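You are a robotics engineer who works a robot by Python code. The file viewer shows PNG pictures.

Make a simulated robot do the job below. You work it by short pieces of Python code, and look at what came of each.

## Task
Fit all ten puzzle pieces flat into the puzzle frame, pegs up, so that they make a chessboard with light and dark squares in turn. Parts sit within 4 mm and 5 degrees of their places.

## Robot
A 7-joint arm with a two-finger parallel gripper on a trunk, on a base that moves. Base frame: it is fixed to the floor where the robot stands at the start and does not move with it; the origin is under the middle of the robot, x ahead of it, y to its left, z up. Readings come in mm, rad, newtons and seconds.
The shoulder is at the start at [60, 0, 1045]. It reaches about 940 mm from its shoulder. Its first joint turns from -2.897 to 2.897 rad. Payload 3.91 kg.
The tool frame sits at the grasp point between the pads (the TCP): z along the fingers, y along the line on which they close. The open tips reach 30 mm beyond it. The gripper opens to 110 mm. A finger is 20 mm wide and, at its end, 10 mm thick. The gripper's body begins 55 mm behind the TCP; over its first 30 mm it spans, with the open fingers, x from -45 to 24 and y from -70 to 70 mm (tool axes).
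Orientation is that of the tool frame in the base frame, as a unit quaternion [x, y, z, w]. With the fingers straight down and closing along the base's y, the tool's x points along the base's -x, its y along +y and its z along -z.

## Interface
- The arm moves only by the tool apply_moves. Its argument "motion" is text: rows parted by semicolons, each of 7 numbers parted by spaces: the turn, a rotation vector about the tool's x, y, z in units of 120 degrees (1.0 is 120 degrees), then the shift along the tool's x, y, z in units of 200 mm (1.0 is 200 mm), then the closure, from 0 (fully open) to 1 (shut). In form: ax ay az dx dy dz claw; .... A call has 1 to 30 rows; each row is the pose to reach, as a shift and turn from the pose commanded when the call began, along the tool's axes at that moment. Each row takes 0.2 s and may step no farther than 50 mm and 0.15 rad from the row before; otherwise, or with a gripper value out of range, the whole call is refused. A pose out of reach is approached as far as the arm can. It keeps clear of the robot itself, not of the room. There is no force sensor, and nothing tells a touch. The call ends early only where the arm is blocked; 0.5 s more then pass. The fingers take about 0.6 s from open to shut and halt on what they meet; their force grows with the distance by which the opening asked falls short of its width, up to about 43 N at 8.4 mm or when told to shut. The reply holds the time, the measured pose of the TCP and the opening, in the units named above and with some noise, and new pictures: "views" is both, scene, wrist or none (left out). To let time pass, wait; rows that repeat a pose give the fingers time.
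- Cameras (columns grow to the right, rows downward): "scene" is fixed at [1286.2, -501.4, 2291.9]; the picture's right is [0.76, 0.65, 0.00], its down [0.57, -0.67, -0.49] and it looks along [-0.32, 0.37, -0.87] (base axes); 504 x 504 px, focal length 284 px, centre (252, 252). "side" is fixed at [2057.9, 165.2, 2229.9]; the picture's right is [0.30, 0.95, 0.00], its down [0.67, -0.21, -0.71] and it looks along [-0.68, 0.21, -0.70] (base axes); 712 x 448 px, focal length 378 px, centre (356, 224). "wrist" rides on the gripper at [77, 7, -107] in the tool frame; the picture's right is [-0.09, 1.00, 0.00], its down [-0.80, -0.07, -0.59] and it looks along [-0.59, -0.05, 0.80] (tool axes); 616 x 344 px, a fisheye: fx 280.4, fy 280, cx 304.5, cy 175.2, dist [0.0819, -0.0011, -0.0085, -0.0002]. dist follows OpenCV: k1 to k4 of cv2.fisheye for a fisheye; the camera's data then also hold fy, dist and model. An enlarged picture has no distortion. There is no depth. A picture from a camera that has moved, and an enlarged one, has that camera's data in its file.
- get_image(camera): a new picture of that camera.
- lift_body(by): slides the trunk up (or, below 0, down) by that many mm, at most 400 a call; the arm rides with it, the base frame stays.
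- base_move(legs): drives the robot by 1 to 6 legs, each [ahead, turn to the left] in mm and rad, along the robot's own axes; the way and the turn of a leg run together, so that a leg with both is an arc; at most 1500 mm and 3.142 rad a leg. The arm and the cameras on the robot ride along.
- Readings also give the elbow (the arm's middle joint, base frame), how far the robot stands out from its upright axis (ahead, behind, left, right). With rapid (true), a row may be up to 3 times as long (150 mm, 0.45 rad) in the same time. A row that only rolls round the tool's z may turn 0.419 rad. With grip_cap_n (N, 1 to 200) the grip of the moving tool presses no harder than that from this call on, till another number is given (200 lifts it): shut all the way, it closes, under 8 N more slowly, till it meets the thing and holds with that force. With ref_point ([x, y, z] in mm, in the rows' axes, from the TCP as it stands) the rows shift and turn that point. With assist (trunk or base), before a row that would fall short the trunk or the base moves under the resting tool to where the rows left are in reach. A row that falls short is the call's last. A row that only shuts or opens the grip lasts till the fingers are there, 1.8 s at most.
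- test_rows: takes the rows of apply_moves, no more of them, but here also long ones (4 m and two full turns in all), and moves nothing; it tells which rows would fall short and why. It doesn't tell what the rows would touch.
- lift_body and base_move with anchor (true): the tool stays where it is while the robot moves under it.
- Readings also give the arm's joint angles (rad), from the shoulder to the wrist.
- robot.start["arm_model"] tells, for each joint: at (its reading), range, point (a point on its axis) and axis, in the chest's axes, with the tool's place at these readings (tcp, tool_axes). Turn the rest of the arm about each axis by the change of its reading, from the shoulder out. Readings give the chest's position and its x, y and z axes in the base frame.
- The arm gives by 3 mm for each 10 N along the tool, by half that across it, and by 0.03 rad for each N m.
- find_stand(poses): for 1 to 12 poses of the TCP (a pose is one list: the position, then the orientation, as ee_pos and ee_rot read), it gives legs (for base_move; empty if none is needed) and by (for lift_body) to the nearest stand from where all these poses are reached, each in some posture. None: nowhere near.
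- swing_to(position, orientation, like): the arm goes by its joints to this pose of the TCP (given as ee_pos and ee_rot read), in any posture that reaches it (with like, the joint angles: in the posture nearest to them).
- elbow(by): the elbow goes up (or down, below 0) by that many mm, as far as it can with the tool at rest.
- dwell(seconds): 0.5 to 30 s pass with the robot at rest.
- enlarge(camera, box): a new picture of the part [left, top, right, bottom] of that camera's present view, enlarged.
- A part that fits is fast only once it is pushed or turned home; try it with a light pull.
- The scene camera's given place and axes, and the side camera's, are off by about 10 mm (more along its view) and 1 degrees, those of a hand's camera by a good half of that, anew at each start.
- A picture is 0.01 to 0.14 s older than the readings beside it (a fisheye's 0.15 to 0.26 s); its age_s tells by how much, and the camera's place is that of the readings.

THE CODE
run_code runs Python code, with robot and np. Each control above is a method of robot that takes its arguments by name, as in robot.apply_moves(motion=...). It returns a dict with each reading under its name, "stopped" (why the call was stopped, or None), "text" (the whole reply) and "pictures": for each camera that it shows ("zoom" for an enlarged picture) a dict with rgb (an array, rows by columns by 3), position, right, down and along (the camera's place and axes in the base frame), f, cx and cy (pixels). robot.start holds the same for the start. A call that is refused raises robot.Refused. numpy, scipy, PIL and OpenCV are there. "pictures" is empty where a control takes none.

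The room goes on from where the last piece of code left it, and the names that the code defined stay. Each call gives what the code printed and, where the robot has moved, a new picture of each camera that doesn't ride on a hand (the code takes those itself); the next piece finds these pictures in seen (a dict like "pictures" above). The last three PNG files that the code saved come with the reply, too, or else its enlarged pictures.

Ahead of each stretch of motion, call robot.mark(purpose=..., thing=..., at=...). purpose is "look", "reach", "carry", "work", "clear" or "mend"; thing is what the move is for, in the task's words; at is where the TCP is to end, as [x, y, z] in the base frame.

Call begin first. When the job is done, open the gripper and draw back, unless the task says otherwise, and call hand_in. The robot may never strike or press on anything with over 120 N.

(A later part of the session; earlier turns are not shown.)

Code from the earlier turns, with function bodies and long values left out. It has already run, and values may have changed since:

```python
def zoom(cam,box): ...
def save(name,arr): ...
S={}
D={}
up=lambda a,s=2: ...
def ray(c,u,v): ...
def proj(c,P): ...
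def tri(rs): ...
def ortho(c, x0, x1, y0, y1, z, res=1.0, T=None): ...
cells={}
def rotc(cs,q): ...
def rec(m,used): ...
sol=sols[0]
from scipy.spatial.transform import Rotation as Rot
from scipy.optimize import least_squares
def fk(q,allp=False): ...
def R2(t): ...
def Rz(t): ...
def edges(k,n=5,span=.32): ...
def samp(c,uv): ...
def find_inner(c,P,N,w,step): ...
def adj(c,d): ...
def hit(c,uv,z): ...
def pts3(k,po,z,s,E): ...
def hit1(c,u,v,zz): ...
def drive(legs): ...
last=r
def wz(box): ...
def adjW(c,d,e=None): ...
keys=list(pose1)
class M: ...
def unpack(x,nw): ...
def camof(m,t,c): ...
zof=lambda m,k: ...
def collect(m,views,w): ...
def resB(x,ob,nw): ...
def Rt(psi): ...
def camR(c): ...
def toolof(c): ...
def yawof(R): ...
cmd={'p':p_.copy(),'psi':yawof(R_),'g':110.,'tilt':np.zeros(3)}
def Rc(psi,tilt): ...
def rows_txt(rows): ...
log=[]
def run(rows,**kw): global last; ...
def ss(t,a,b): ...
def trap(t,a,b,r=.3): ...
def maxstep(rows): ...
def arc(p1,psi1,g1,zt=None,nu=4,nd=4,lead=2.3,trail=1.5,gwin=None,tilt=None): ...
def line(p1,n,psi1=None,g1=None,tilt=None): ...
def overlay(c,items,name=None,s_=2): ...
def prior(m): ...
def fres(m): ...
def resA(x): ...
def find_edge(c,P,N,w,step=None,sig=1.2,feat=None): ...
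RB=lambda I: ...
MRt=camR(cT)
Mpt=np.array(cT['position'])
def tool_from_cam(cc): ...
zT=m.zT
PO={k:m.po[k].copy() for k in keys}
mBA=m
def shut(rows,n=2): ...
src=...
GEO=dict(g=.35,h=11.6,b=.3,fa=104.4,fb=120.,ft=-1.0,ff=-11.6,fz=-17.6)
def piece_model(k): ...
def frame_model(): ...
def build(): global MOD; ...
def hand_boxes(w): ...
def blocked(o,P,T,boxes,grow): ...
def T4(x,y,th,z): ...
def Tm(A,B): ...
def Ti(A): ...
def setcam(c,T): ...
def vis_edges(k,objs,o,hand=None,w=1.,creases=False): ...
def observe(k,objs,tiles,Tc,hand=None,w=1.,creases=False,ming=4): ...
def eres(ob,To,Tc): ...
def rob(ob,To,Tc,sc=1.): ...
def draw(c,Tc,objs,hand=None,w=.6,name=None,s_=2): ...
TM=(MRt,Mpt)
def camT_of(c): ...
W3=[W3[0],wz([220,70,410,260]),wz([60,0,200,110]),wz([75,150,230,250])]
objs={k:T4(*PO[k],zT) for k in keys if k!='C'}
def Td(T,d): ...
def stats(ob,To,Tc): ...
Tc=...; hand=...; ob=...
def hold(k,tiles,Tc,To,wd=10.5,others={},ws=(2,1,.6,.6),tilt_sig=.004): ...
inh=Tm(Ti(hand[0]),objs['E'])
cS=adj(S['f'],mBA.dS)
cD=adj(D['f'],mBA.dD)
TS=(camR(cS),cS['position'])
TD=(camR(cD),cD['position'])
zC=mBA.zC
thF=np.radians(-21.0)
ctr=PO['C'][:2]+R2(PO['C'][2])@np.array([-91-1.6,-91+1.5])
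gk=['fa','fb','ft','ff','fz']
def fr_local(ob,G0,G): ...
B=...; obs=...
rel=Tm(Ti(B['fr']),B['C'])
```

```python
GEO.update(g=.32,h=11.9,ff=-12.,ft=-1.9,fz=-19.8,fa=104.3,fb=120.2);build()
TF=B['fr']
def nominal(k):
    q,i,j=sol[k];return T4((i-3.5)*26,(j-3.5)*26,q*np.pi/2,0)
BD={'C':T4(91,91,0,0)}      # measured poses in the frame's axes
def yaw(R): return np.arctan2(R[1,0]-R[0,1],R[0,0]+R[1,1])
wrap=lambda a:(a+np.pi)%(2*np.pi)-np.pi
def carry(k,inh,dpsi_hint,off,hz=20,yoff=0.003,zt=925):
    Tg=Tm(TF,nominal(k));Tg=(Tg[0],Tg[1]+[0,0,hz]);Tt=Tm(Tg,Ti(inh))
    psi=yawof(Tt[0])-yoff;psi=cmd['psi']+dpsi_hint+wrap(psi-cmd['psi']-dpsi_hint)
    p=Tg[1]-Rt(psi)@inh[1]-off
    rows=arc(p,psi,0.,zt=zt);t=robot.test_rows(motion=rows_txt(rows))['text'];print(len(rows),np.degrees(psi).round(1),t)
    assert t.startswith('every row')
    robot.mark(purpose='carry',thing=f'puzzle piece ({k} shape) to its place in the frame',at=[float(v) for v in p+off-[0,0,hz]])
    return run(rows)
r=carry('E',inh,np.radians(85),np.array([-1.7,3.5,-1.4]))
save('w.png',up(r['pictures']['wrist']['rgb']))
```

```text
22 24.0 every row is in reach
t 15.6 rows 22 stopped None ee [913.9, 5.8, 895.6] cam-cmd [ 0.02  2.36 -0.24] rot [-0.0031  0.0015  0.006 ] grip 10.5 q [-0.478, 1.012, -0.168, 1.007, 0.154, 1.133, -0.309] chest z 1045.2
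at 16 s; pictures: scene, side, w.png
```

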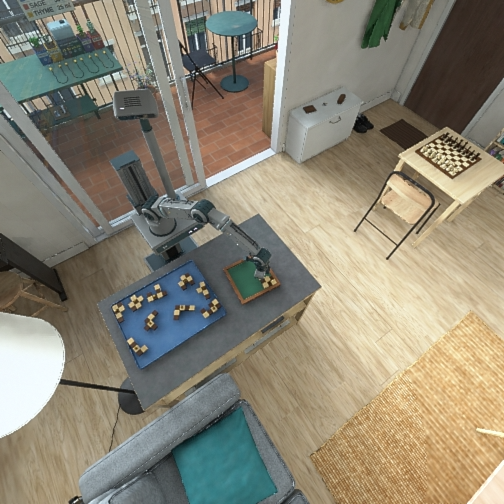

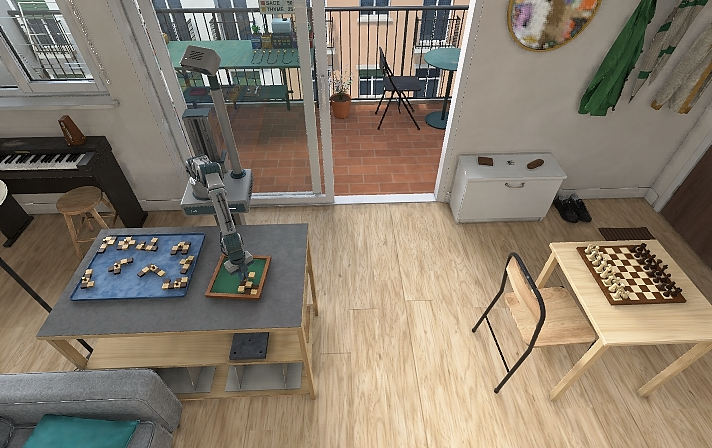

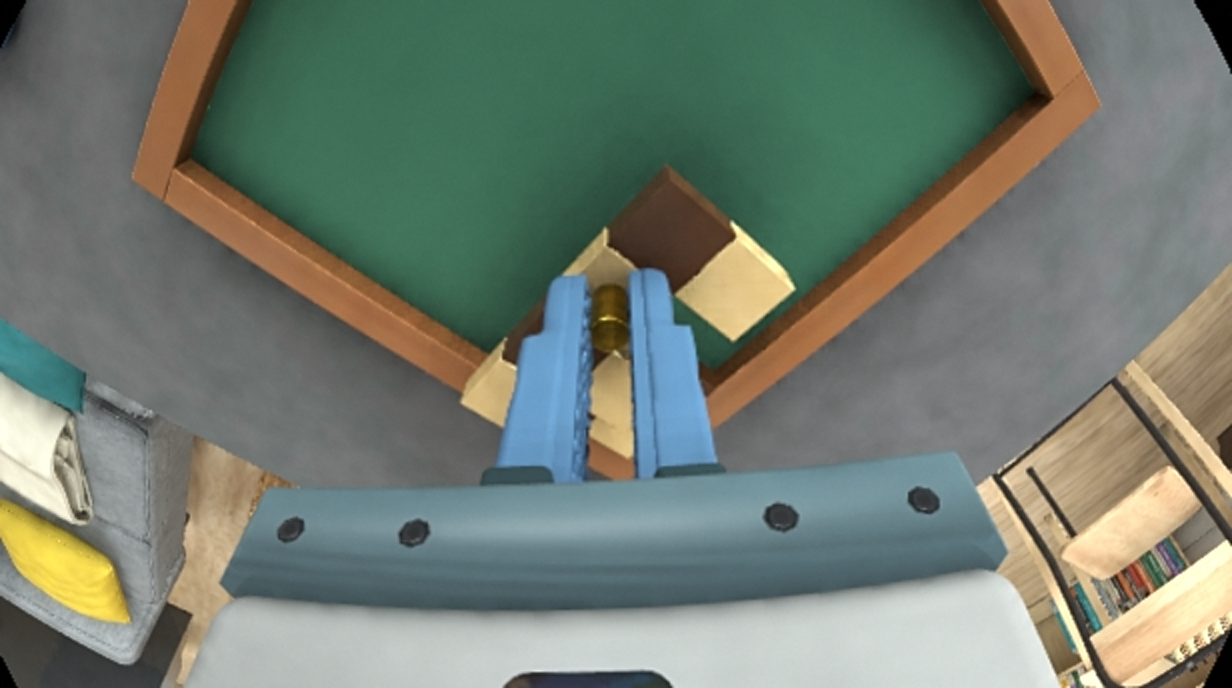

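```python
src2=r'''
TILES=[[225,80,395,250],[235,0,375,130],[130,0,250,125],[360,0,480,125],[130,115,250,250],[360,115,480,250],[30,0,140,120],[470,0,580,120],[30,110,140,240],[470,110,580,240]]
def snap(fixed=True):
    d={'W':[wz(b) for b in TILES]}
    if fixed: d['S']=[zoom('scene',[210,235,294,319])];d['D']=[zoom('side',[180,238,299,313])]
    return d
I4=(np.eye(3),np.zeros(3))
def rob(ob,To,Tc,sc=1.):
    bias=-.09*(ob[:,9]==0)*(ob[:,11]<.5)
    d=(eres(ob,To,Tc)-bias)/(sc*np.hypot(.08,.2*ob[:,11]));return np.sign(d)*np.sqrt(np.log1p(d*d))*.6
FX={'S':Tm(Ti(TF),TS),'D':Tm(Ti(TF),TD)}
def board_fit(sn,Tw,k=None,Th=None,wd=10.5,use='WSD',free=True,ws=(3,2,1.2,.7,.7),verbose=True,flat=False,sigb=.25):
    """all in the frame's axes. Tw wrist camera, Th held piece; placed pieces may shift in the plane"""
    cams={'W':Tw,**{c:FX[c] for c in 'SD' if c in sn}};cams={c:cams[c] for c in use if c in cams};cl=list(cams)
    objs={'fr':I4,**BD};Tw0=Tw
    if k: objs[k]=Th;rel0=Tm(Ti(Tw),Th)
    fk_=[j for j in BD if j not in('C',k)] if free else []
    for it,w in enumerate(ws):
        hand=(Tm(cams.get('W',Tw),Ti(TM)),wd)
        obs=[(c,j,observe(j,objs,sn[c],cams[c],hand,w if c=='W' else max(w,1.5),creases=(j=='fr' and w<1.5),ming=4 if c=='W' else 2)) for c in cl for j in objs]
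        obs=[o for o in obs if len(o[2])];n0=6*len(cl);fr_=fk_ if w<1.5 else []
        def app(d):
            C={c:Td(cams[c],d[6*i:6*i+6]) if c=='W' else Tm(Td(I4,d[6*i:6*i+6]),cams[c]) for i,c in enumerate(cl)};O=dict(objs)
            if k: O[k]=Td(objs[k],d[n0:n0+6])
            for i,j in enumerate(fr_): e=d[n0+6+3*i:n0+9+3*i];O[j]=Td(objs[j],np.r_[e[:2],0,0,0,e[2]])
            return C,O
        def res(d):
            C,O=app(d);r=[rob(o,O[j],C[c],max(1,w*1.5)*(1 if c=='W' else 1.3)*(1.5 if j=='fr' else 1)) for c,j,o in obs]
            for c in cl:
                if c=='W': r+=[Rot.from_matrix(C[c][0]@Tw0[0].T).as_rotvec()/.01,(C[c][1]-Tw0[1])/6]
                else: X=Tm(C[c],Ti(FX[c]));r+=[Rot.from_matrix(X[0]).as_rotvec()/[.0004,.0004,.003],X[1]/[1,1,.1]]
            if k:
                r.append(Rot.from_matrix(O[k][0]).as_rotvec()[:2]*0 if False else O[k][0][2,:2]/(.0005 if flat else .015))
                if 'W' in C and not flat: X=Tm(Ti(C['W']),O[k]);r+=[(X[1]-rel0[1])/(.3 if w>1.5 else 1.),Rot.from_matrix(X[0]@rel0[0].T).as_rotvec()/(.004 if w>1.5 else .01)]
            else: r.append(d[n0:n0+6])
            for j in fr_: r+=[(O[j][1]-BD[j][1])[:2]/sigb,[yaw(O[j][0]@BD[j][0].T)/(sigb/50)]]
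            return np.concatenate(r)
        N=n0+6+3*len(fr_);f=least_squares(res,np.zeros(N),x_scale=np.r_[[1,1,1,.01,.01,.01]*(len(cl)+1),[1,1,.01]*len(fr_)],max_nfev=12)
        cams,objs=app(f.x)
    sd=np.sqrt(np.diag(np.linalg.inv(f.jac.T@f.jac)))
    if verbose:
        print(' n/med',' '.join(f'{c}{j}:{len(o)}/{np.median(abs(eres(o,objs[j],cams[c]))):.2f}' for c,j,o in obs))
        if k: print(' ',use,k,'dev',dev(k,objs[k]),'sd',sd[n0:n0+6].round(3))
    return cams,objs,obs
def dev(k,T):
    N=nominal(k);return np.r_[(T[1]-N[1]).round(2),Rot.from_matrix(T[0]@N[0].T).as_rotvec().round(4)]
'''
exec(src2)
sn=snap();snE=sn
Tw=Tm(Ti(TF),camT_of(sn['W'][0]));Th=Tm(Tm(Tw,Ti(TM)),inh)
print('by readings',dev('E',Th))
cams,objs,obs=board_fit(sn,Tw,'E',Th)
for use in('W','SD'): _=board_fit(sn,cams['W'],'E',objs['E'],use=use,ws=(1.2,.7,.7))
for c,j,o in obs: print(c,j,stats(o,objs[j],cams[c]))
hand=(Tm(cams['W'],Ti(TM)),10.5)
print('in hand',Tm(Ti(hand[0]),objs['E'])[1],inh[1],Rot.from_matrix(Tm(Ti(hand[0]),objs['E'])[0]@inh[0].T).as_rotvec())
Tt=Tm(TF,hand[0]);print('tool',Tt[1]-cmd['p'],Rot.from_matrix(Tt[0]@Rt(cmd['psi']).T).as_rotvec())
_=draw(sn['W'][0],cams['W'],objs,hand,name='w.png');_=draw(sn['D'][0],cams['D'],objs,hand,name='w2.png');_=draw(sn['W'][5],cams['W'],objs,hand,name='w3.png')
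```

```text
by readings [ 2.     -0.55   21.16   -0.0017  0.0044  0.003 ]
 n/med Wfr:232/0.09 WC:4/0.14 WE:80/0.02 Sfr:294/0.11 SC:43/0.12 SE:41/0.10 Dfr:352/0.10 DC:54/0.20 DE:122/0.11
  WSD E dev [-0.26   -0.28   21.37   -0.0003 -0.0014  0.0002] sd [0.066 0.068 0.098 0.004 0.002 0.001]
 n/med Wfr:231/0.09 WC:4/0.09 WE:80/0.03
  W E dev [-0.28   -0.18   21.24    0.0007 -0.003  -0.0004] sd [0.14  0.136 0.152 0.004 0.003 0.001]
 n/med Sfr:294/0.11 SC:43/0.13 SE:41/0.10 Dfr:350/0.10 DC:54/0.20 DE:122/0.12
  SD E dev [-0.25   -0.23   21.5    -0.0019  0.0012 -0.0014] sd [0.155 0.118 0.267 0.007 0.004 0.002]
W fr ([(1, 3, 82, -0.02), (2, 2, 76, -0.18), (3, 2, 74, 0.09)], 0.089)
W C ([(1, 1, 4, 0.14)], 0.14)
W E ([(0, 1, 13, -0.01), (1, 1, 22, 0.02), (2, 0, 20, -0.03), (2, 1, 25, -0.0)], 0.023)
S fr ([(1, 2, 60, 0.06), (1, 3, 51, 0.02), (2, 2, 33, 0.15), (2, 3, 78, -0.01), (3, 2, 33, 0.11), (3, 3, 39, -0.07)], 0.108)
S C ([(0, 1, 18, 0.12), (1, 0, 14, -0.17), (1, 1, 9, -0.03), (2, 0, 2, -0.44)], 0.123)
S E ([(1, 1, 14, 0.04), (2, 0, 2, -0.57), (2, 1, 25, 0.15)], 0.103)
D fr ([(1, 2, 52, -0.1), (1, 3, 59, 0.03), (2, 2, 41, 0.06), (2, 3, 78, -0.07), (3, 2, 44, -0.03), (3, 3, 78, -0.09)], 0.097)
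D C ([(0, 1, 18, -0.18), (1, 0, 36, -0.14)], 0.201)
D E ([(0, 1, 25, -0.12), (1, 0, 10, -0.54), (1, 1, 27, 0.11), (2, 1, 60, -0.02)], 0.115)
in hand [-0.6548  0.0554 31.9556] [-0.5205 -0.079  31.6742] [ 0.001  -0.0034 -0.    ]
tool [-2.1389  3.2941  0.2501] [-0.0044 -0.0008  0.0031]
at 16 s; pictures: w.png, w2.png, w3.png
```

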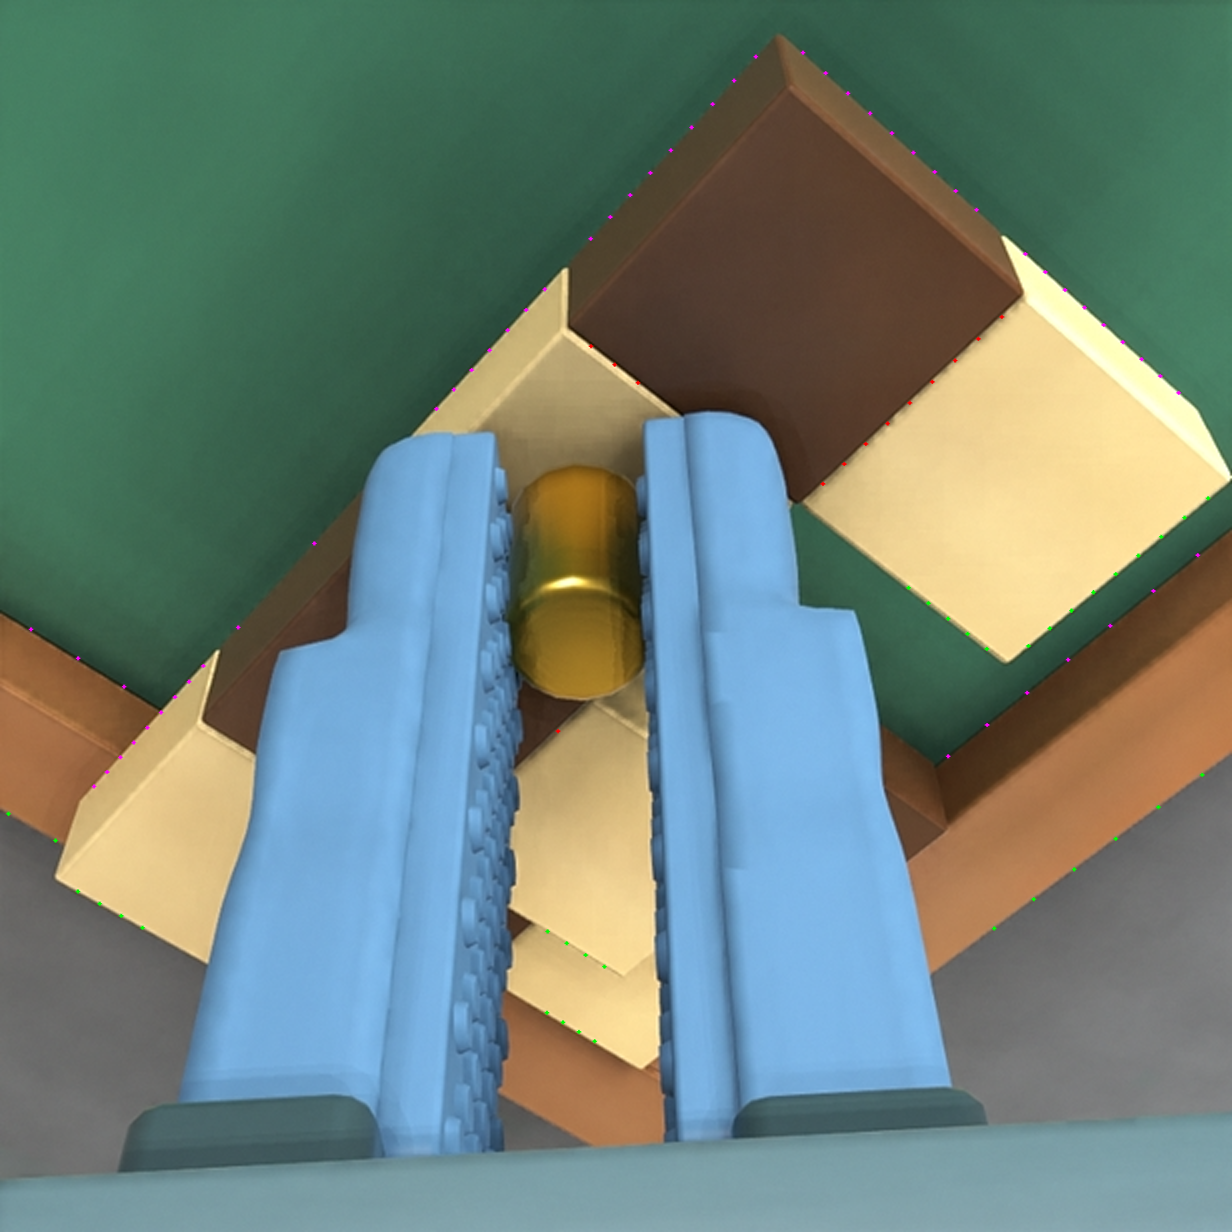

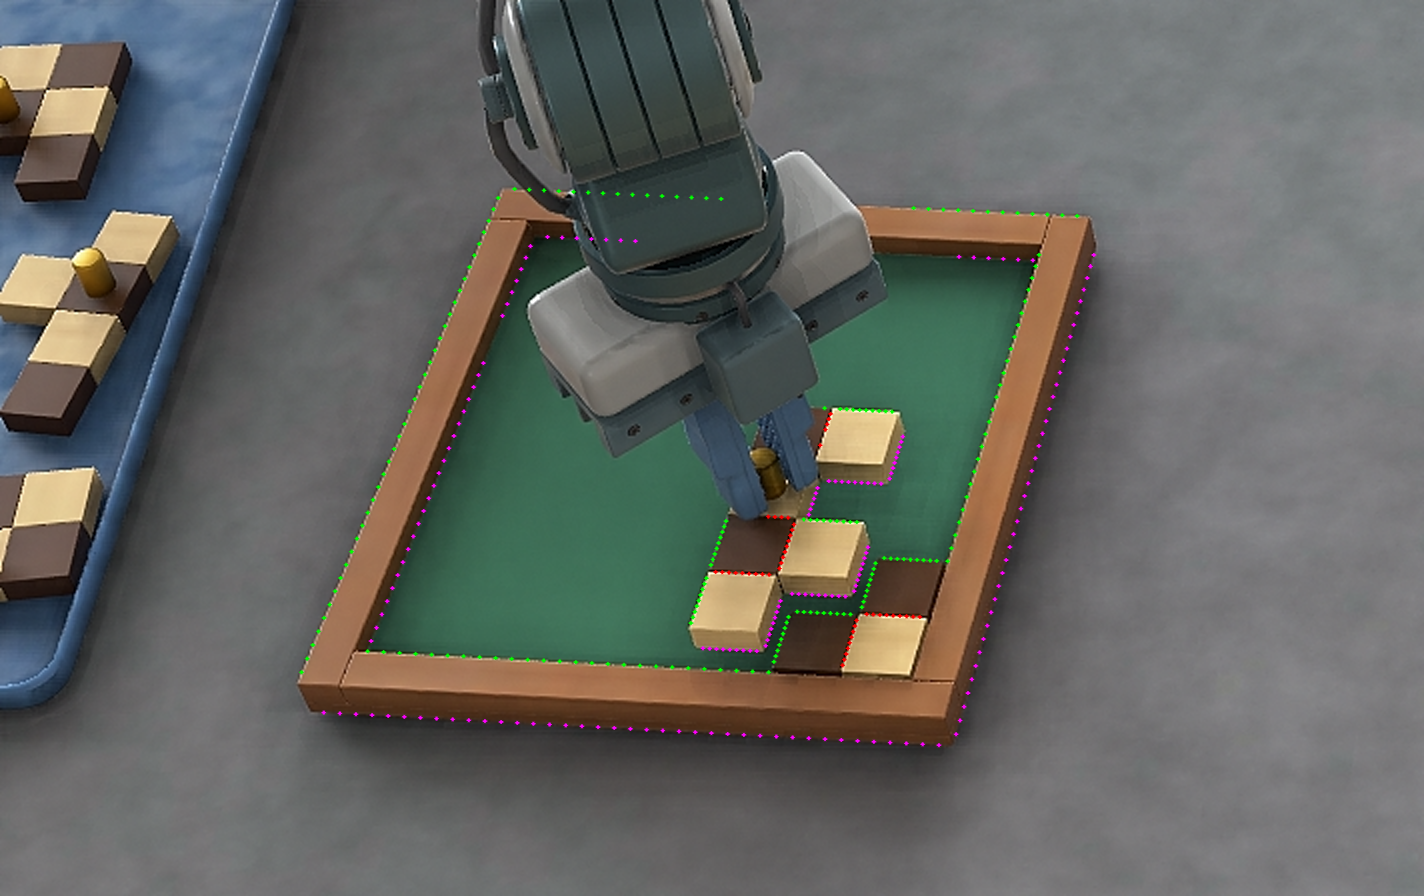

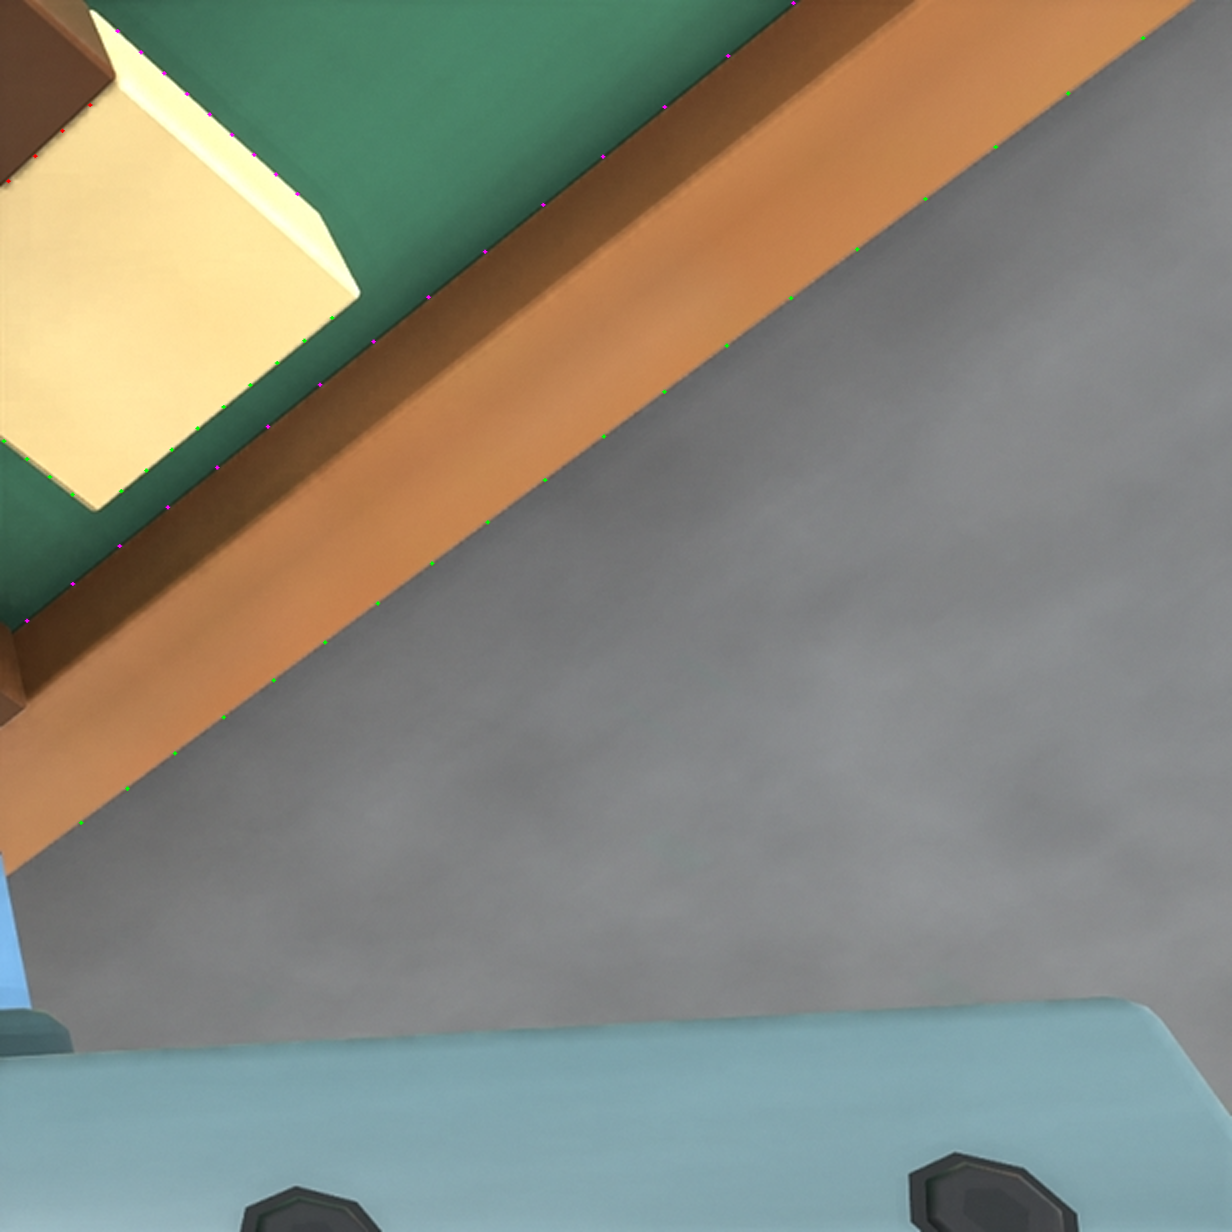

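```python
src3=r'''
def hand_boxes(w):
    B=[((-46,-71,-90),(25.5,71,-54)),((-62,-30,-125),(0,30,-60)),((-30,-76,-130),(30,76,-70)),((-58,-58,-330),(58,58,-125))]
    for lo,hi in[((-10.5,w/2-.5,8),(10.5,w/2+12,30.5)),((-11,w/2-.5,-56),(11,w/2+16.5,10)),((-13,w/2+2,-56),(13,w/2+20,-38))]:
        B+=[(lo,hi),((lo[0],-hi[1],lo[2]),(hi[0],-lo[1],hi[2]))]
    return [(np.array(a,float),np.array(b,float)) for a,b in B]
def corners(k,T):
    P=np.array([[x,y,0] for lo,hi in MOD[k][1] for x in(lo[0],(lo[0]+hi[0])/2,hi[0]) for y in(lo[1],(lo[1]+hi[1])/2,hi[1])]);return P@T[0].T+T[1]
def sdist(P,k,T):
    Q=((P-T[1])@T[0])[:,:2];o=np.full(len(P),1e9)
    for lo,hi in MOD[k][1]:
        d=np.maximum(lo[:2]-Q,Q-hi[:2]);o=np.minimum(o,np.linalg.norm(np.maximum(d,0),axis=1)+np.minimum(d.max(1),0))
    return o
def gaps(k,T,others):
    T=(Rz(yaw(T[0])),T[1]*[1,1,0]);P=corners(k,T);g={'fr':(GEO['fa']-abs(P[:,:2])).min()}
    for j,Tj in others.items():
        if j!=k:
            d=min(sdist(P,j,Tj).min(),sdist(corners(j,Tj),k,T).min())
            if d<5: g[j]=d
    return g
from scipy.optimize import minimize
def posed(k,e): return Td(nominal(k),np.r_[e[:2],0,0,0,e[2]/50])
def best(k,others,lam=.15,cap=1.3):
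    def f(e):
        g=np.array(list(gaps(k,posed(k,e),others).values()));return np.log(np.exp(-np.r_[g,cap]*12).sum())/12+lam*(e[:2]@e[:2]+2*e[2]**2)
    r=minimize(f,np.zeros(3),method='Nelder-Mead',options=dict(xatol=.01,fatol=.001,initial_simplex=np.vstack([np.zeros(3),np.eye(3)*.3])));return r.x
def cmd_for(Tnow,Tgoal):
    """command that takes the held piece from Tnow to Tgoal (frame axes), turning about the vertical only"""
    dth=wrap(yaw(Tgoal[0])-yaw(Tnow[0]));return cmd['p']+TF[0]@(Tgoal[1]-Tnow[1]),cmd['psi']+dth
def insert_rows(k,Th,e_in,e_end,zend=-.3,n=None):
    z0=Th[1][2];zs=[z for z in[z0-.25*(z0-13),z0-.7*(z0-13),13,10,6.5,3.3,1,zend] if z<z0+1e-6 and z>=zend] if z0>14.5 else [z for z in[max(z0,13.),12,9.5,6.5,3.3,1,zend] if z<=max(z0,13) and z>=zend]
    if zs[-1]>zend: zs.append(zend)
    rows=[]
    for i,z in enumerate(zs):
        e=e_in+(e_end-e_in)*ss(-z,-8,-1);G=posed(k,e);p,psi=cmd_for(Th,(G[0],G[1]+[0,0,z]));rows.append((p,psi,0.,cmd['tilt']))
    return rows
'''
exec(src3)
Th=objs['E'];TwPrev=cams['W'];relh=Tm(Ti(cams['W']),Th)
e_in=best('E',BD);print(e_in,gaps('E',posed('E',e_in),BD))
def predict(Tw,c0_):
    """wrist camera after the command went from c0_ to cmd"""
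    Tt=Tm(Tw,Ti(TM));Tt=(Rz(cmd['psi']-c0_['psi'])@Tt[0],Tt[1]+TF[0].T@(cmd['p']-c0_['p']));return Tm(Tt,TM)
c0_=dict(cmd)
r=run(insert_rows('E',Th,e_in*.7,np.array([.1,.1,0]),zend=0.))
sn=snap();Tw=predict(TwPrev,c0_)
cams,objs,obs=board_fit(sn,Tw,'E',Tm(Tw,relh))
for use in('W','SD'): _=board_fit(sn,cams['W'],'E',objs['E'],use=use,ws=(1.2,.7,.7))
print('camera vs prediction',cams['W'][1]-Tw[1],Rot.from_matrix(cams['W'][0]@Tw[0].T).as_rotvec());print(gaps('E',objs['E'],BD))
save('w.png',up(sn['W'][0]['rgb']));save('w2.png',up(sn['D'][0]['rgb']))
```

```text
[-0.7605 -0.7374 -0.0119] {'fr': np.float64(1.3774426869894256), 'C': np.float64(1.3807540140681596)}
t 17.4 rows 8 stopped None ee [915.2, 5.8, 875.3] cam-cmd [-0.44  2.29  0.61] rot [-0.004   0.0015  0.0055] grip 10.5 q [-0.478, 1.04, -0.164, 1.012, 0.155, 1.1, -0.309] chest z 1045.2
 n/med Wfr:226/0.12 WC:5/0.15 WE:79/0.04 Sfr:254/0.12 SC:27/0.07 SE:22/0.31 Dfr:300/0.10 DC:27/0.17 DE:78/0.11
  WSD E dev [-0.03   0.85   0.84   0.006  0.    -0.001] sd [0.081 0.075 0.108 0.004 0.002 0.001]
 n/med Wfr:226/0.10 WC:4/0.04 WE:80/0.03
  W E dev [-0.39    0.89    1.3     0.0017 -0.0048 -0.0012] sd [0.111 0.122 0.155 0.004 0.002 0.001]
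 n/med Sfr:254/0.11 SC:27/0.13 SE:21/0.12 Dfr:300/0.09 DC:27/0.17 DE:79/0.11
  SD E dev [-0.55    0.68    0.11   -0.0018  0.0006  0.0001] sd [0.258 0.161 0.383 0.008 0.005 0.003]
camera vs prediction [-0.165   0.7725  1.5522] [-0.0009  0.001  -0.0004]
{'fr': np.float64(0.6414898489926912), 'C': np.float64(-0.1868103845694904)}
at 17 s; pictures: scene, side, w.png, w2.png
```

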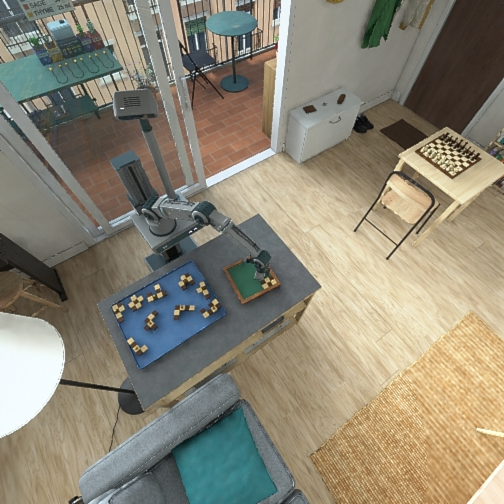

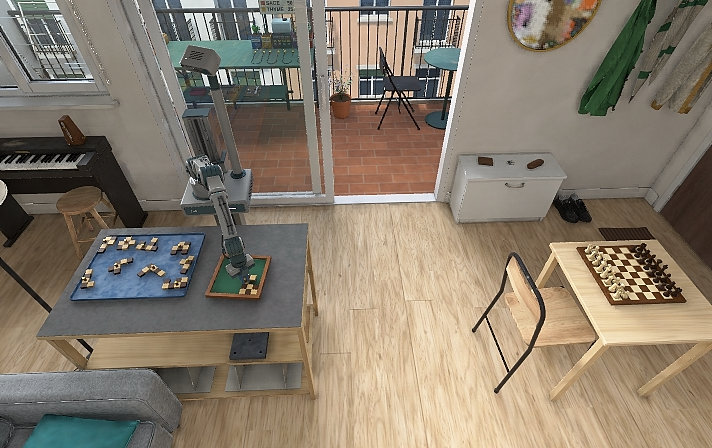

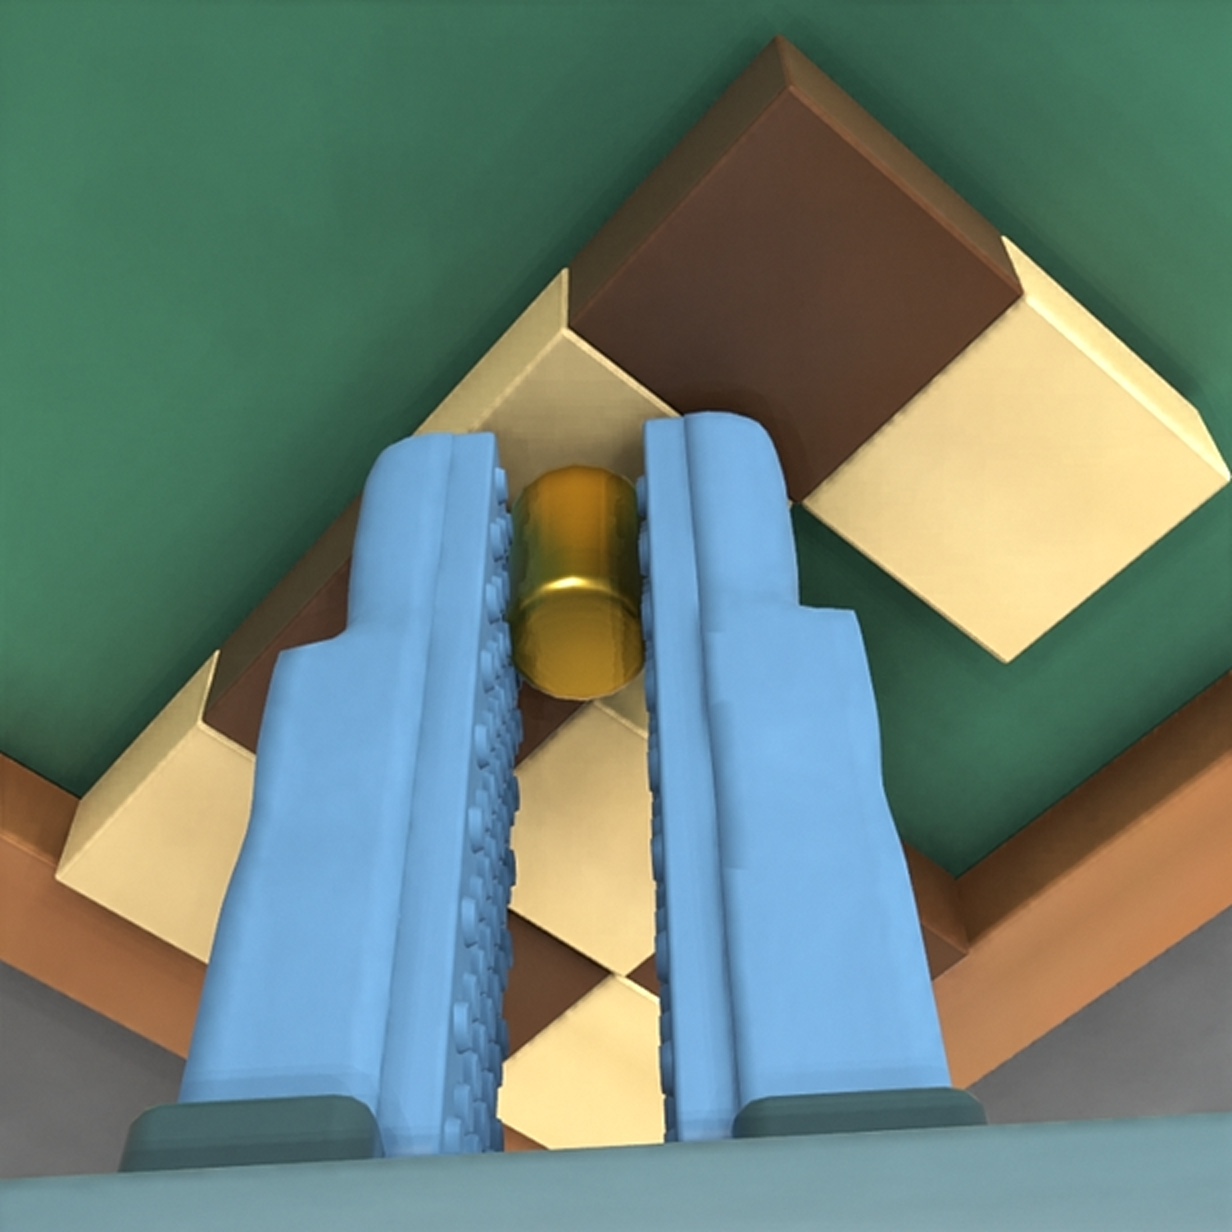

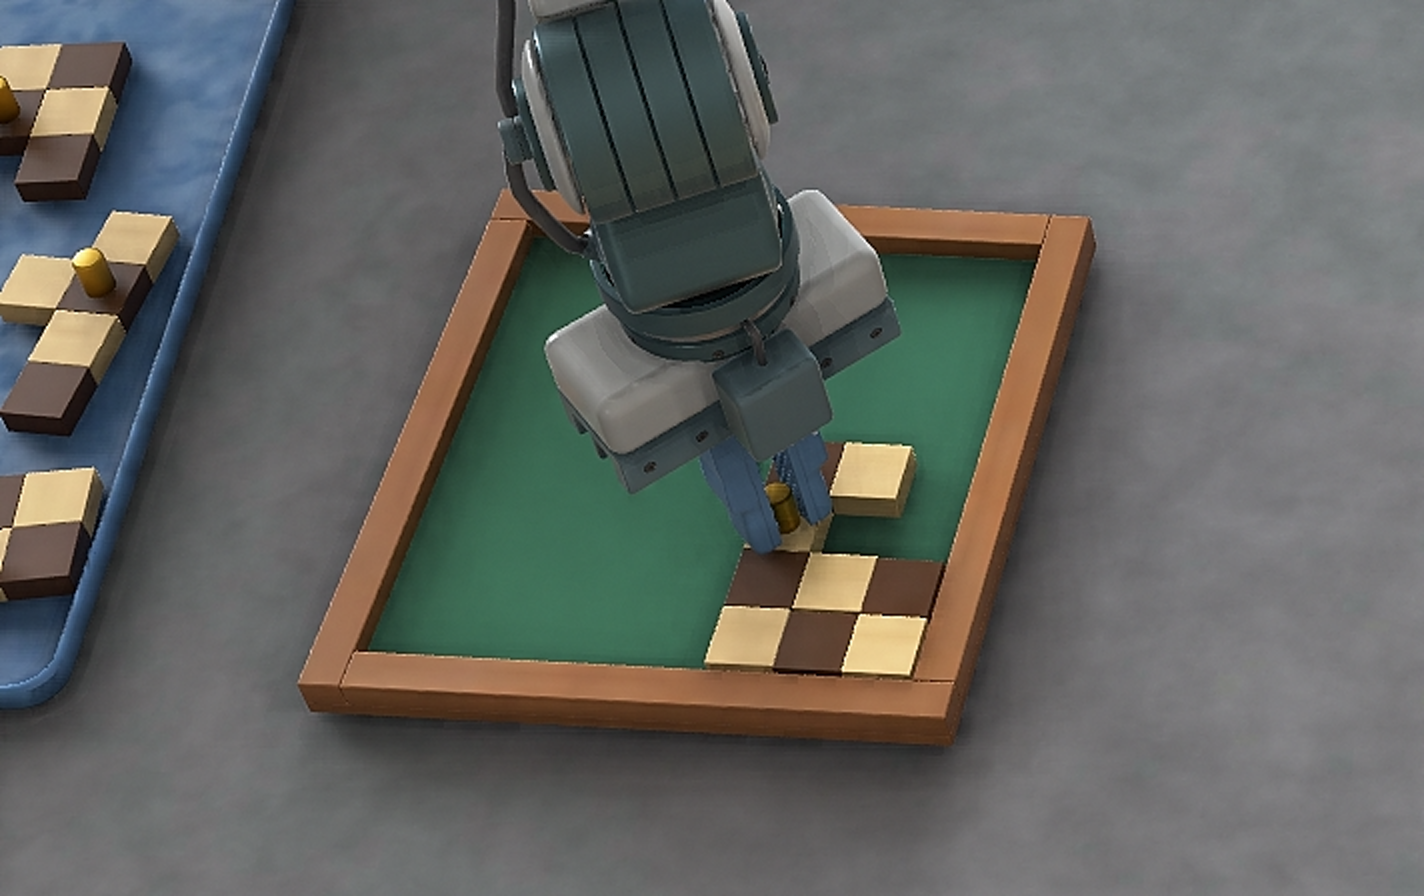

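```python
sn_old=sn
g=robot.get_image(camera='wrist');print(g['text'],g['pictures']['wrist']['position'],last['pictures']['wrist']['position'])
sn=snap()
print([float(np.abs(a['rgb'].astype(float)-b['rgb']).mean().round(2)) for a,b in zip(sn['W']+sn['D'],sn_old['W']+sn_old['D'])])
cams,objs,obs=board_fit(sn,cams['W'],'E',objs['E'],ws=(2,1.2,.7,.7))
for use in('W','SD'): _=board_fit(sn,cams['W'],'E',objs['E'],use=use,ws=(1.2,.7,.7))
print('camera vs prediction',cams['W'][1]-Tw[1],Rot.from_matrix(cams['W'][0]@Tw[0].T).as_rotvec());print(gaps('E',objs['E'],BD))
for c,j,o in obs: print(c,j,stats(o,objs[j],cams[c]))
```

```text
taken [841.2 -20.2 981.2] [841.2 -20.2 981.2]
[4.13, 1.26, 6.26, 13.09, 14.42, 11.91, 2.14, 2.02, 10.9, 5.57, 0.8]
 n/med Wfr:226/0.11 WC:5/0.16 WE:79/0.04 Sfr:254/0.11 SC:27/0.06 SE:22/0.29 Dfr:300/0.10 DC:27/0.17 DE:78/0.11
  WSD E dev [-0.03    0.83    0.81    0.0078  0.0002 -0.001 ] sd [0.081 0.075 0.108 0.004 0.002 0.001]
 n/med Wfr:226/0.10 WC:4/0.05 WE:80/0.03
  W E dev [-0.4     0.9     1.3     0.0022 -0.0047 -0.0012] sd [0.111 0.122 0.156 0.004 0.002 0.001]
 n/med Sfr:254/0.11 SC:27/0.13 SE:21/0.12 Dfr:300/0.10 DC:27/0.17 DE:79/0.12
  SD E dev [-0.57    0.66    0.08   -0.0017  0.0003  0.0005] sd [0.259 0.161 0.384 0.008 0.005 0.003]
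camera vs prediction [-0.1623  0.7499  1.5583] [-0.0008  0.001  -0.0005]
{'fr': np.float64(0.6356902652511991), 'C': np.float64(-0.16817056536068975)}
W fr ([(1, 3, 79, -0.01), (2, 2, 74, -0.2), (3, 2, 73, 0.13)], 0.115)
W C ([(0, 1, 5, 0.16)], 0.159)
W E ([(0, 1, 13, -0.09), (1, 1, 22, 0.06), (2, 0, 19, 0.0), (2, 1, 25, 0.03)], 0.039)
S fr ([(1, 2, 55, 0.08), (1, 3, 39, 0.06), (2, 2, 22, 0.15), (2, 3, 78, -0.01), (3, 2, 21, 0.16), (3, 3, 39, -0.05)], 0.114)
S C ([(0, 1, 18, 0.07), (1, 1, 9, 0.05)], 0.06)
S E ([(1, 1, 12, -0.22), (2, 0, 2, -0.56), (2, 1, 8, 0.36)], 0.292)
D fr ([(1, 2, 47, -0.09), (1, 3, 42, 0.02), (2, 2, 27, 0.01), (2, 3, 78, -0.08), (3, 2, 28, -0.04), (3, 3, 78, -0.11)], 0.102)
D C ([(0, 1, 18, -0.17), (1, 0, 9, 0.04)], 0.169)
D E ([(0, 1, 22, -0.18), (1, 0, 9, -0.21), (1, 1, 23, 0.02), (2, 1, 24, 0.03)], 0.109)
at 17 s; pictures: 090_zoom.png, 091_zoom.png, 092_zoom.png
```

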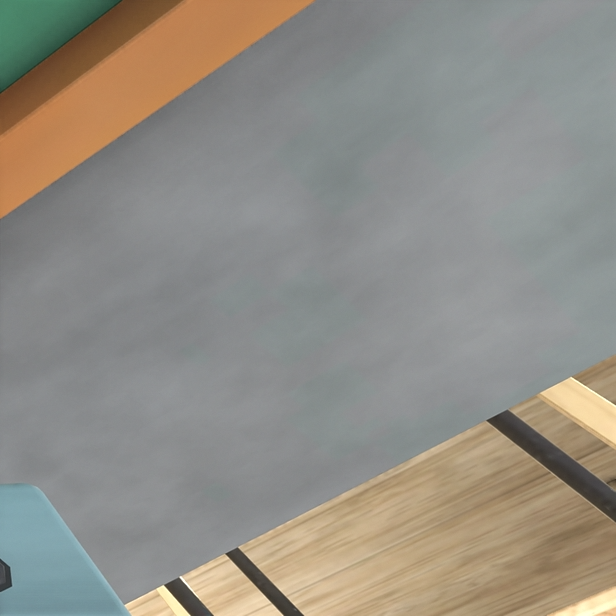

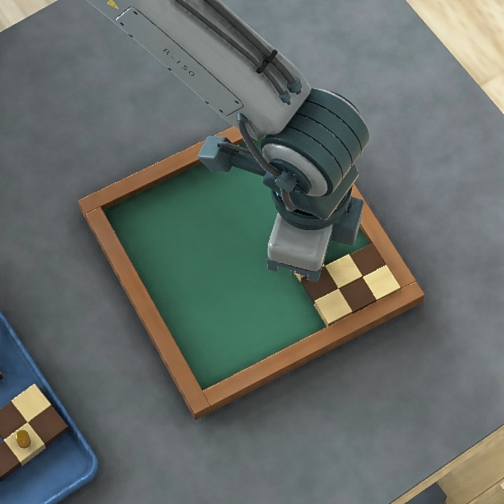

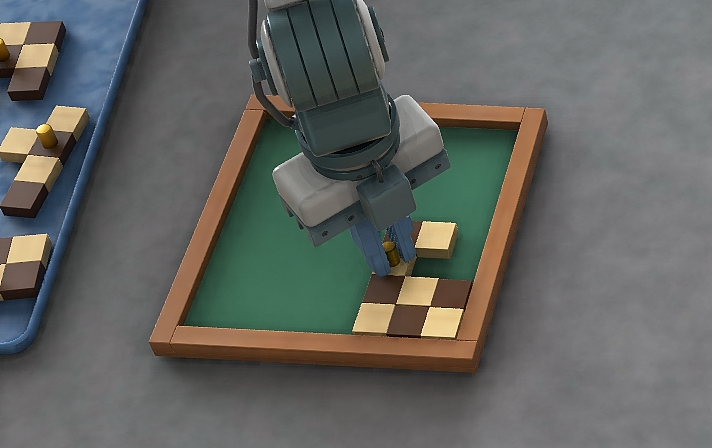

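```python
TwPrev=cams['W'];relh=Tm(Ti(cams['W']),objs['E']);c0_=dict(cmd)
r=run(line(cmd['p']+TF[0]@np.array([.5,-.6,0]),2)+line(cmd['p']+TF[0]@np.array([.5,-.6,0]),1))
sn=snap();Tw=predict(TwPrev,c0_);Tw=(Tw[0],Tw[1]-[0,0,1])
cams,objs,obs=board_fit(sn,Tw,'E',Tm(Tw,relh),ws=(2,1.2,.7,.7))
for use in('W','SD'): _=board_fit(sn,cams['W'],'E',objs['E'],use=use,ws=(1.2,.7,.7))
print(gaps('E',objs['E'],BD))
save('w.png',sn['W'][0]['rgb'])
```

```text
t 18.0 rows 3 stopped None ee [914.9, 5.4, 874.5] cam-cmd [-1.57  2.08  1.13] rot [-0.0042 -0.0001  0.0037] grip 10.5 q [-0.476, 1.04, -0.162, 1.016, 0.155, 1.098, -0.311] chest z 1045.2
 n/med Wfr:221/0.10 WC:5/0.05 WE:80/0.03 Sfr:250/0.10 SC:27/0.10 SE:20/0.10 Dfr:299/0.09 DC:27/0.17 DE:79/0.10
  WSD E dev [-0.04   -0.32    0.      0.0061 -0.0016  0.0015] sd [0.079 0.074 0.101 0.003 0.002 0.001]
 n/med Wfr:223/0.09 WC:5/0.08 WE:80/0.02
  W E dev [-0.13   -0.02   -0.2     0.004  -0.0037 -0.    ] sd [0.107 0.122 0.154 0.004 0.002 0.001]
 n/med Sfr:250/0.10 SC:27/0.12 SE:20/0.11 Dfr:299/0.09 DC:27/0.16 DE:77/0.07
  SD E dev [-0.21   -0.5    -0.17    0.0014 -0.0002  0.0041] sd [0.269 0.168 0.414 0.008 0.005 0.003]
{'fr': np.float64(0.6398950654616016), 'C': np.float64(0.6948588999681478)}
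at 18 s; pictures: scene, side, w.png
```

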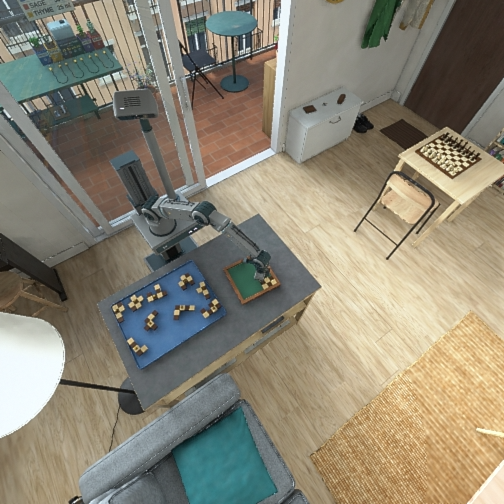

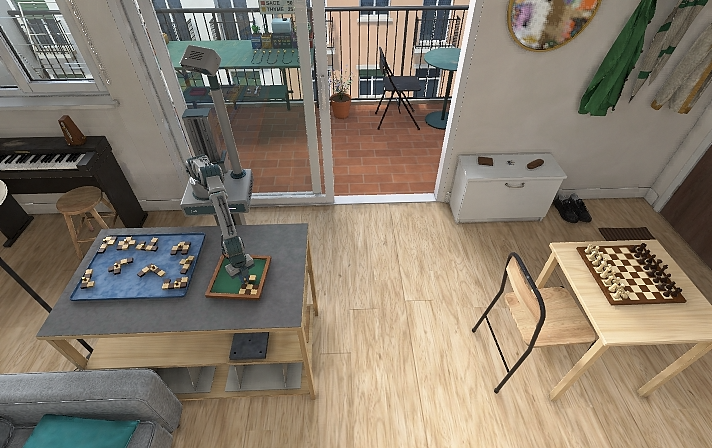

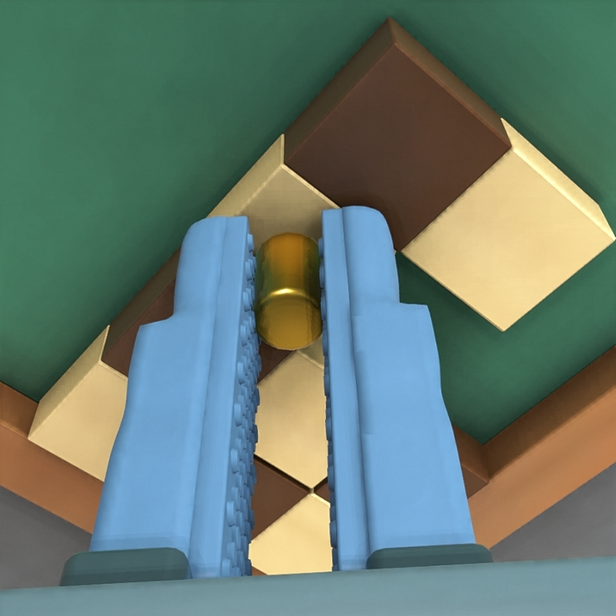

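```python
for i in range(5):
    r=robot.dwell(seconds=.5);sn=snap()
    cams,objs,obs=board_fit(sn,cams['W'],'E',objs['E'],use='W',ws=(1.2,.7,.7),verbose=False)
    c2,o2,_=board_fit(sn,cams['W'],'E',objs['E'],use='SD',ws=(1.2,.7),verbose=False)
    print(r['clock'],dev('E',objs['E']),dev('E',o2['E']),r['joint angles'],r['robot x, y, heading'])
save('w.png',sn['W'][0]['rgb'])
```

```text
18.5 [-0.09   -0.15   -0.19    0.0041 -0.0036  0.    ] [-0.19   -0.44   -0.09    0.0017 -0.0011  0.0026] [-0.475, 1.04, -0.162, 1.014, 0.155, 1.098, -0.311] [191.1, -109.6, -0.204]
19.0 [-0.09   -0.14   -0.22    0.0048 -0.004   0.    ] [-0.16   -0.42   -0.05    0.0014 -0.0004  0.0024] [-0.475, 1.04, -0.162, 1.014, 0.155, 1.098, -0.311] [191.1, -109.6, -0.204]
19.5 [-0.07   -0.13   -0.23    0.005  -0.004  -0.0001] [-0.16   -0.38   -0.05    0.002  -0.0004  0.0018] [-0.476, 1.04, -0.162, 1.014, 0.155, 1.098, -0.311] [191.1, -109.6, -0.204]
20.1 [-0.09   -0.08   -0.24    0.0047 -0.0041 -0.0003] [-0.16   -0.35   -0.09    0.0037 -0.0004  0.0016] [-0.476, 1.04, -0.162, 1.014, 0.155, 1.098, -0.311] [191.1, -109.6, -0.204]
20.6 [-0.07   -0.08   -0.21    0.0043 -0.0037 -0.0001] [-0.16   -0.34   -0.08    0.0038 -0.0006  0.0014] [-0.476, 1.04, -0.162, 1.014, 0.155, 1.098, -0.311] [191.1, -109.6, -0.204]
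at 21 s; pictures: scene, side, w.png
```

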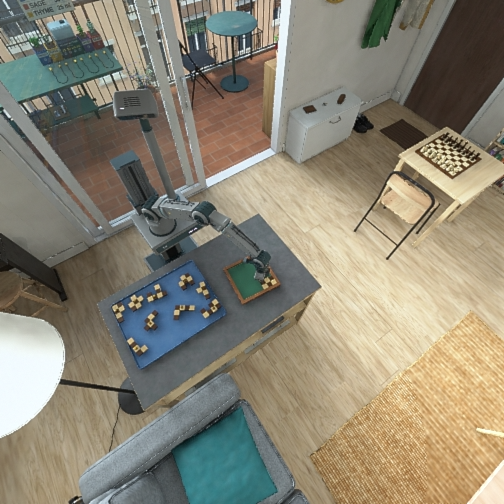

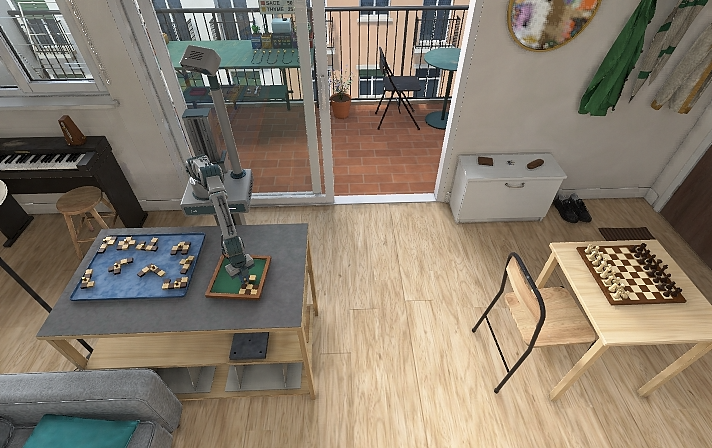

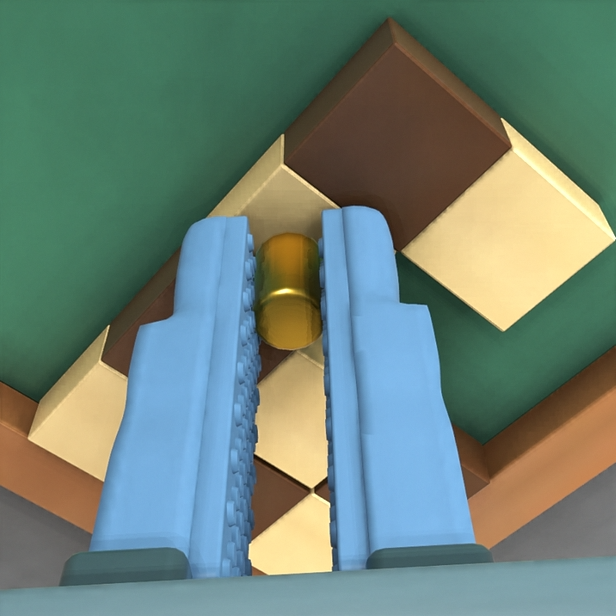

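```python
def fkw(q):
    p,R=fk(q);Rb=Rz(-0.2066);return Rb@p+[192.5,-110.3,1045.2],Rb@R
for c,r_ in log+[(dict(cmd),r)]:
    p,R=fkw(r_['joint angles']);print((TF[0].T@(p-c['p'])).round(2),Rot.from_matrix(R@Rt(c['psi']).T).as_rotvec().round(4),(TF[0].T@(np.array(r_['ee_pos'])-c['p'])).round(1),r_['chest position'],r_['robot x, y, heading'],r_['chest axes'][0])
q=np.array(r['joint angles']);J=np.array([TF[0].T@(fkw(q+np.eye(7)[i]*.001)[0]-fkw(q)[0]) for i in range(7)]);print(J.round(2))
```

```text
[0.65 4.73 0.1 ] [-0.0023 -0.002   0.0026] [ 2.4  3.8 -1. ] [194.0, -110.8, 1045.5] [191.1, -109.6, -0.204] [0.9784, -0.2069, -0.0002]
[-1.97  2.72 -0.6 ] [-0.0005  0.0025  0.0013] [-0.3  3.  -0.2] [193.9, -111.0, 1045.5] [191.1, -109.6, -0.204] [0.9784, -0.2069, -0.0001]
[-3.2   3.11  0.99] [-0.0027 -0.0011  0.0062] [-1.7  3.1  0.9] [193.9, -110.8, 1045.2] [191.1, -109.6, -0.204] [0.9783, -0.207, -0.0001]
[-3.59  3.94  1.73] [-0.0031 -0.001   0.0074] [-0.9  3.1  1.9] [193.7, -110.8, 1045.2] [191.1, -109.6, -0.204] [0.9783, -0.207, 0.0001]
[-4.57  3.55  0.34] [-0.0019  0.0013  0.0079] [-1.5  3.3  1.1] [193.7, -110.8, 1045.2] [191.1, -109.6, -0.204] [0.9784, -0.2069, 0.0001]
[-4.06  3.98  0.99] [-0.0016 -0.0006  0.0082] [-1.5  3.3  1. ] [193.7, -110.9, 1045.2] [191.1, -109.6, -0.204] [0.9784, -0.2069, 0.0001]
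[[ 0.36 -0.57  0.  ]
 [-0.14 -0.1  -0.67]
 [-0.27  0.41 -0.04]
 [-0.26 -0.21 -0.32]
 [-0.08  0.16 -0.  ]
 [-0.18 -0.1   0.  ]
 [-0.    0.    0.  ]]
at 21 s; pictures: none, as the robot has not moved
```

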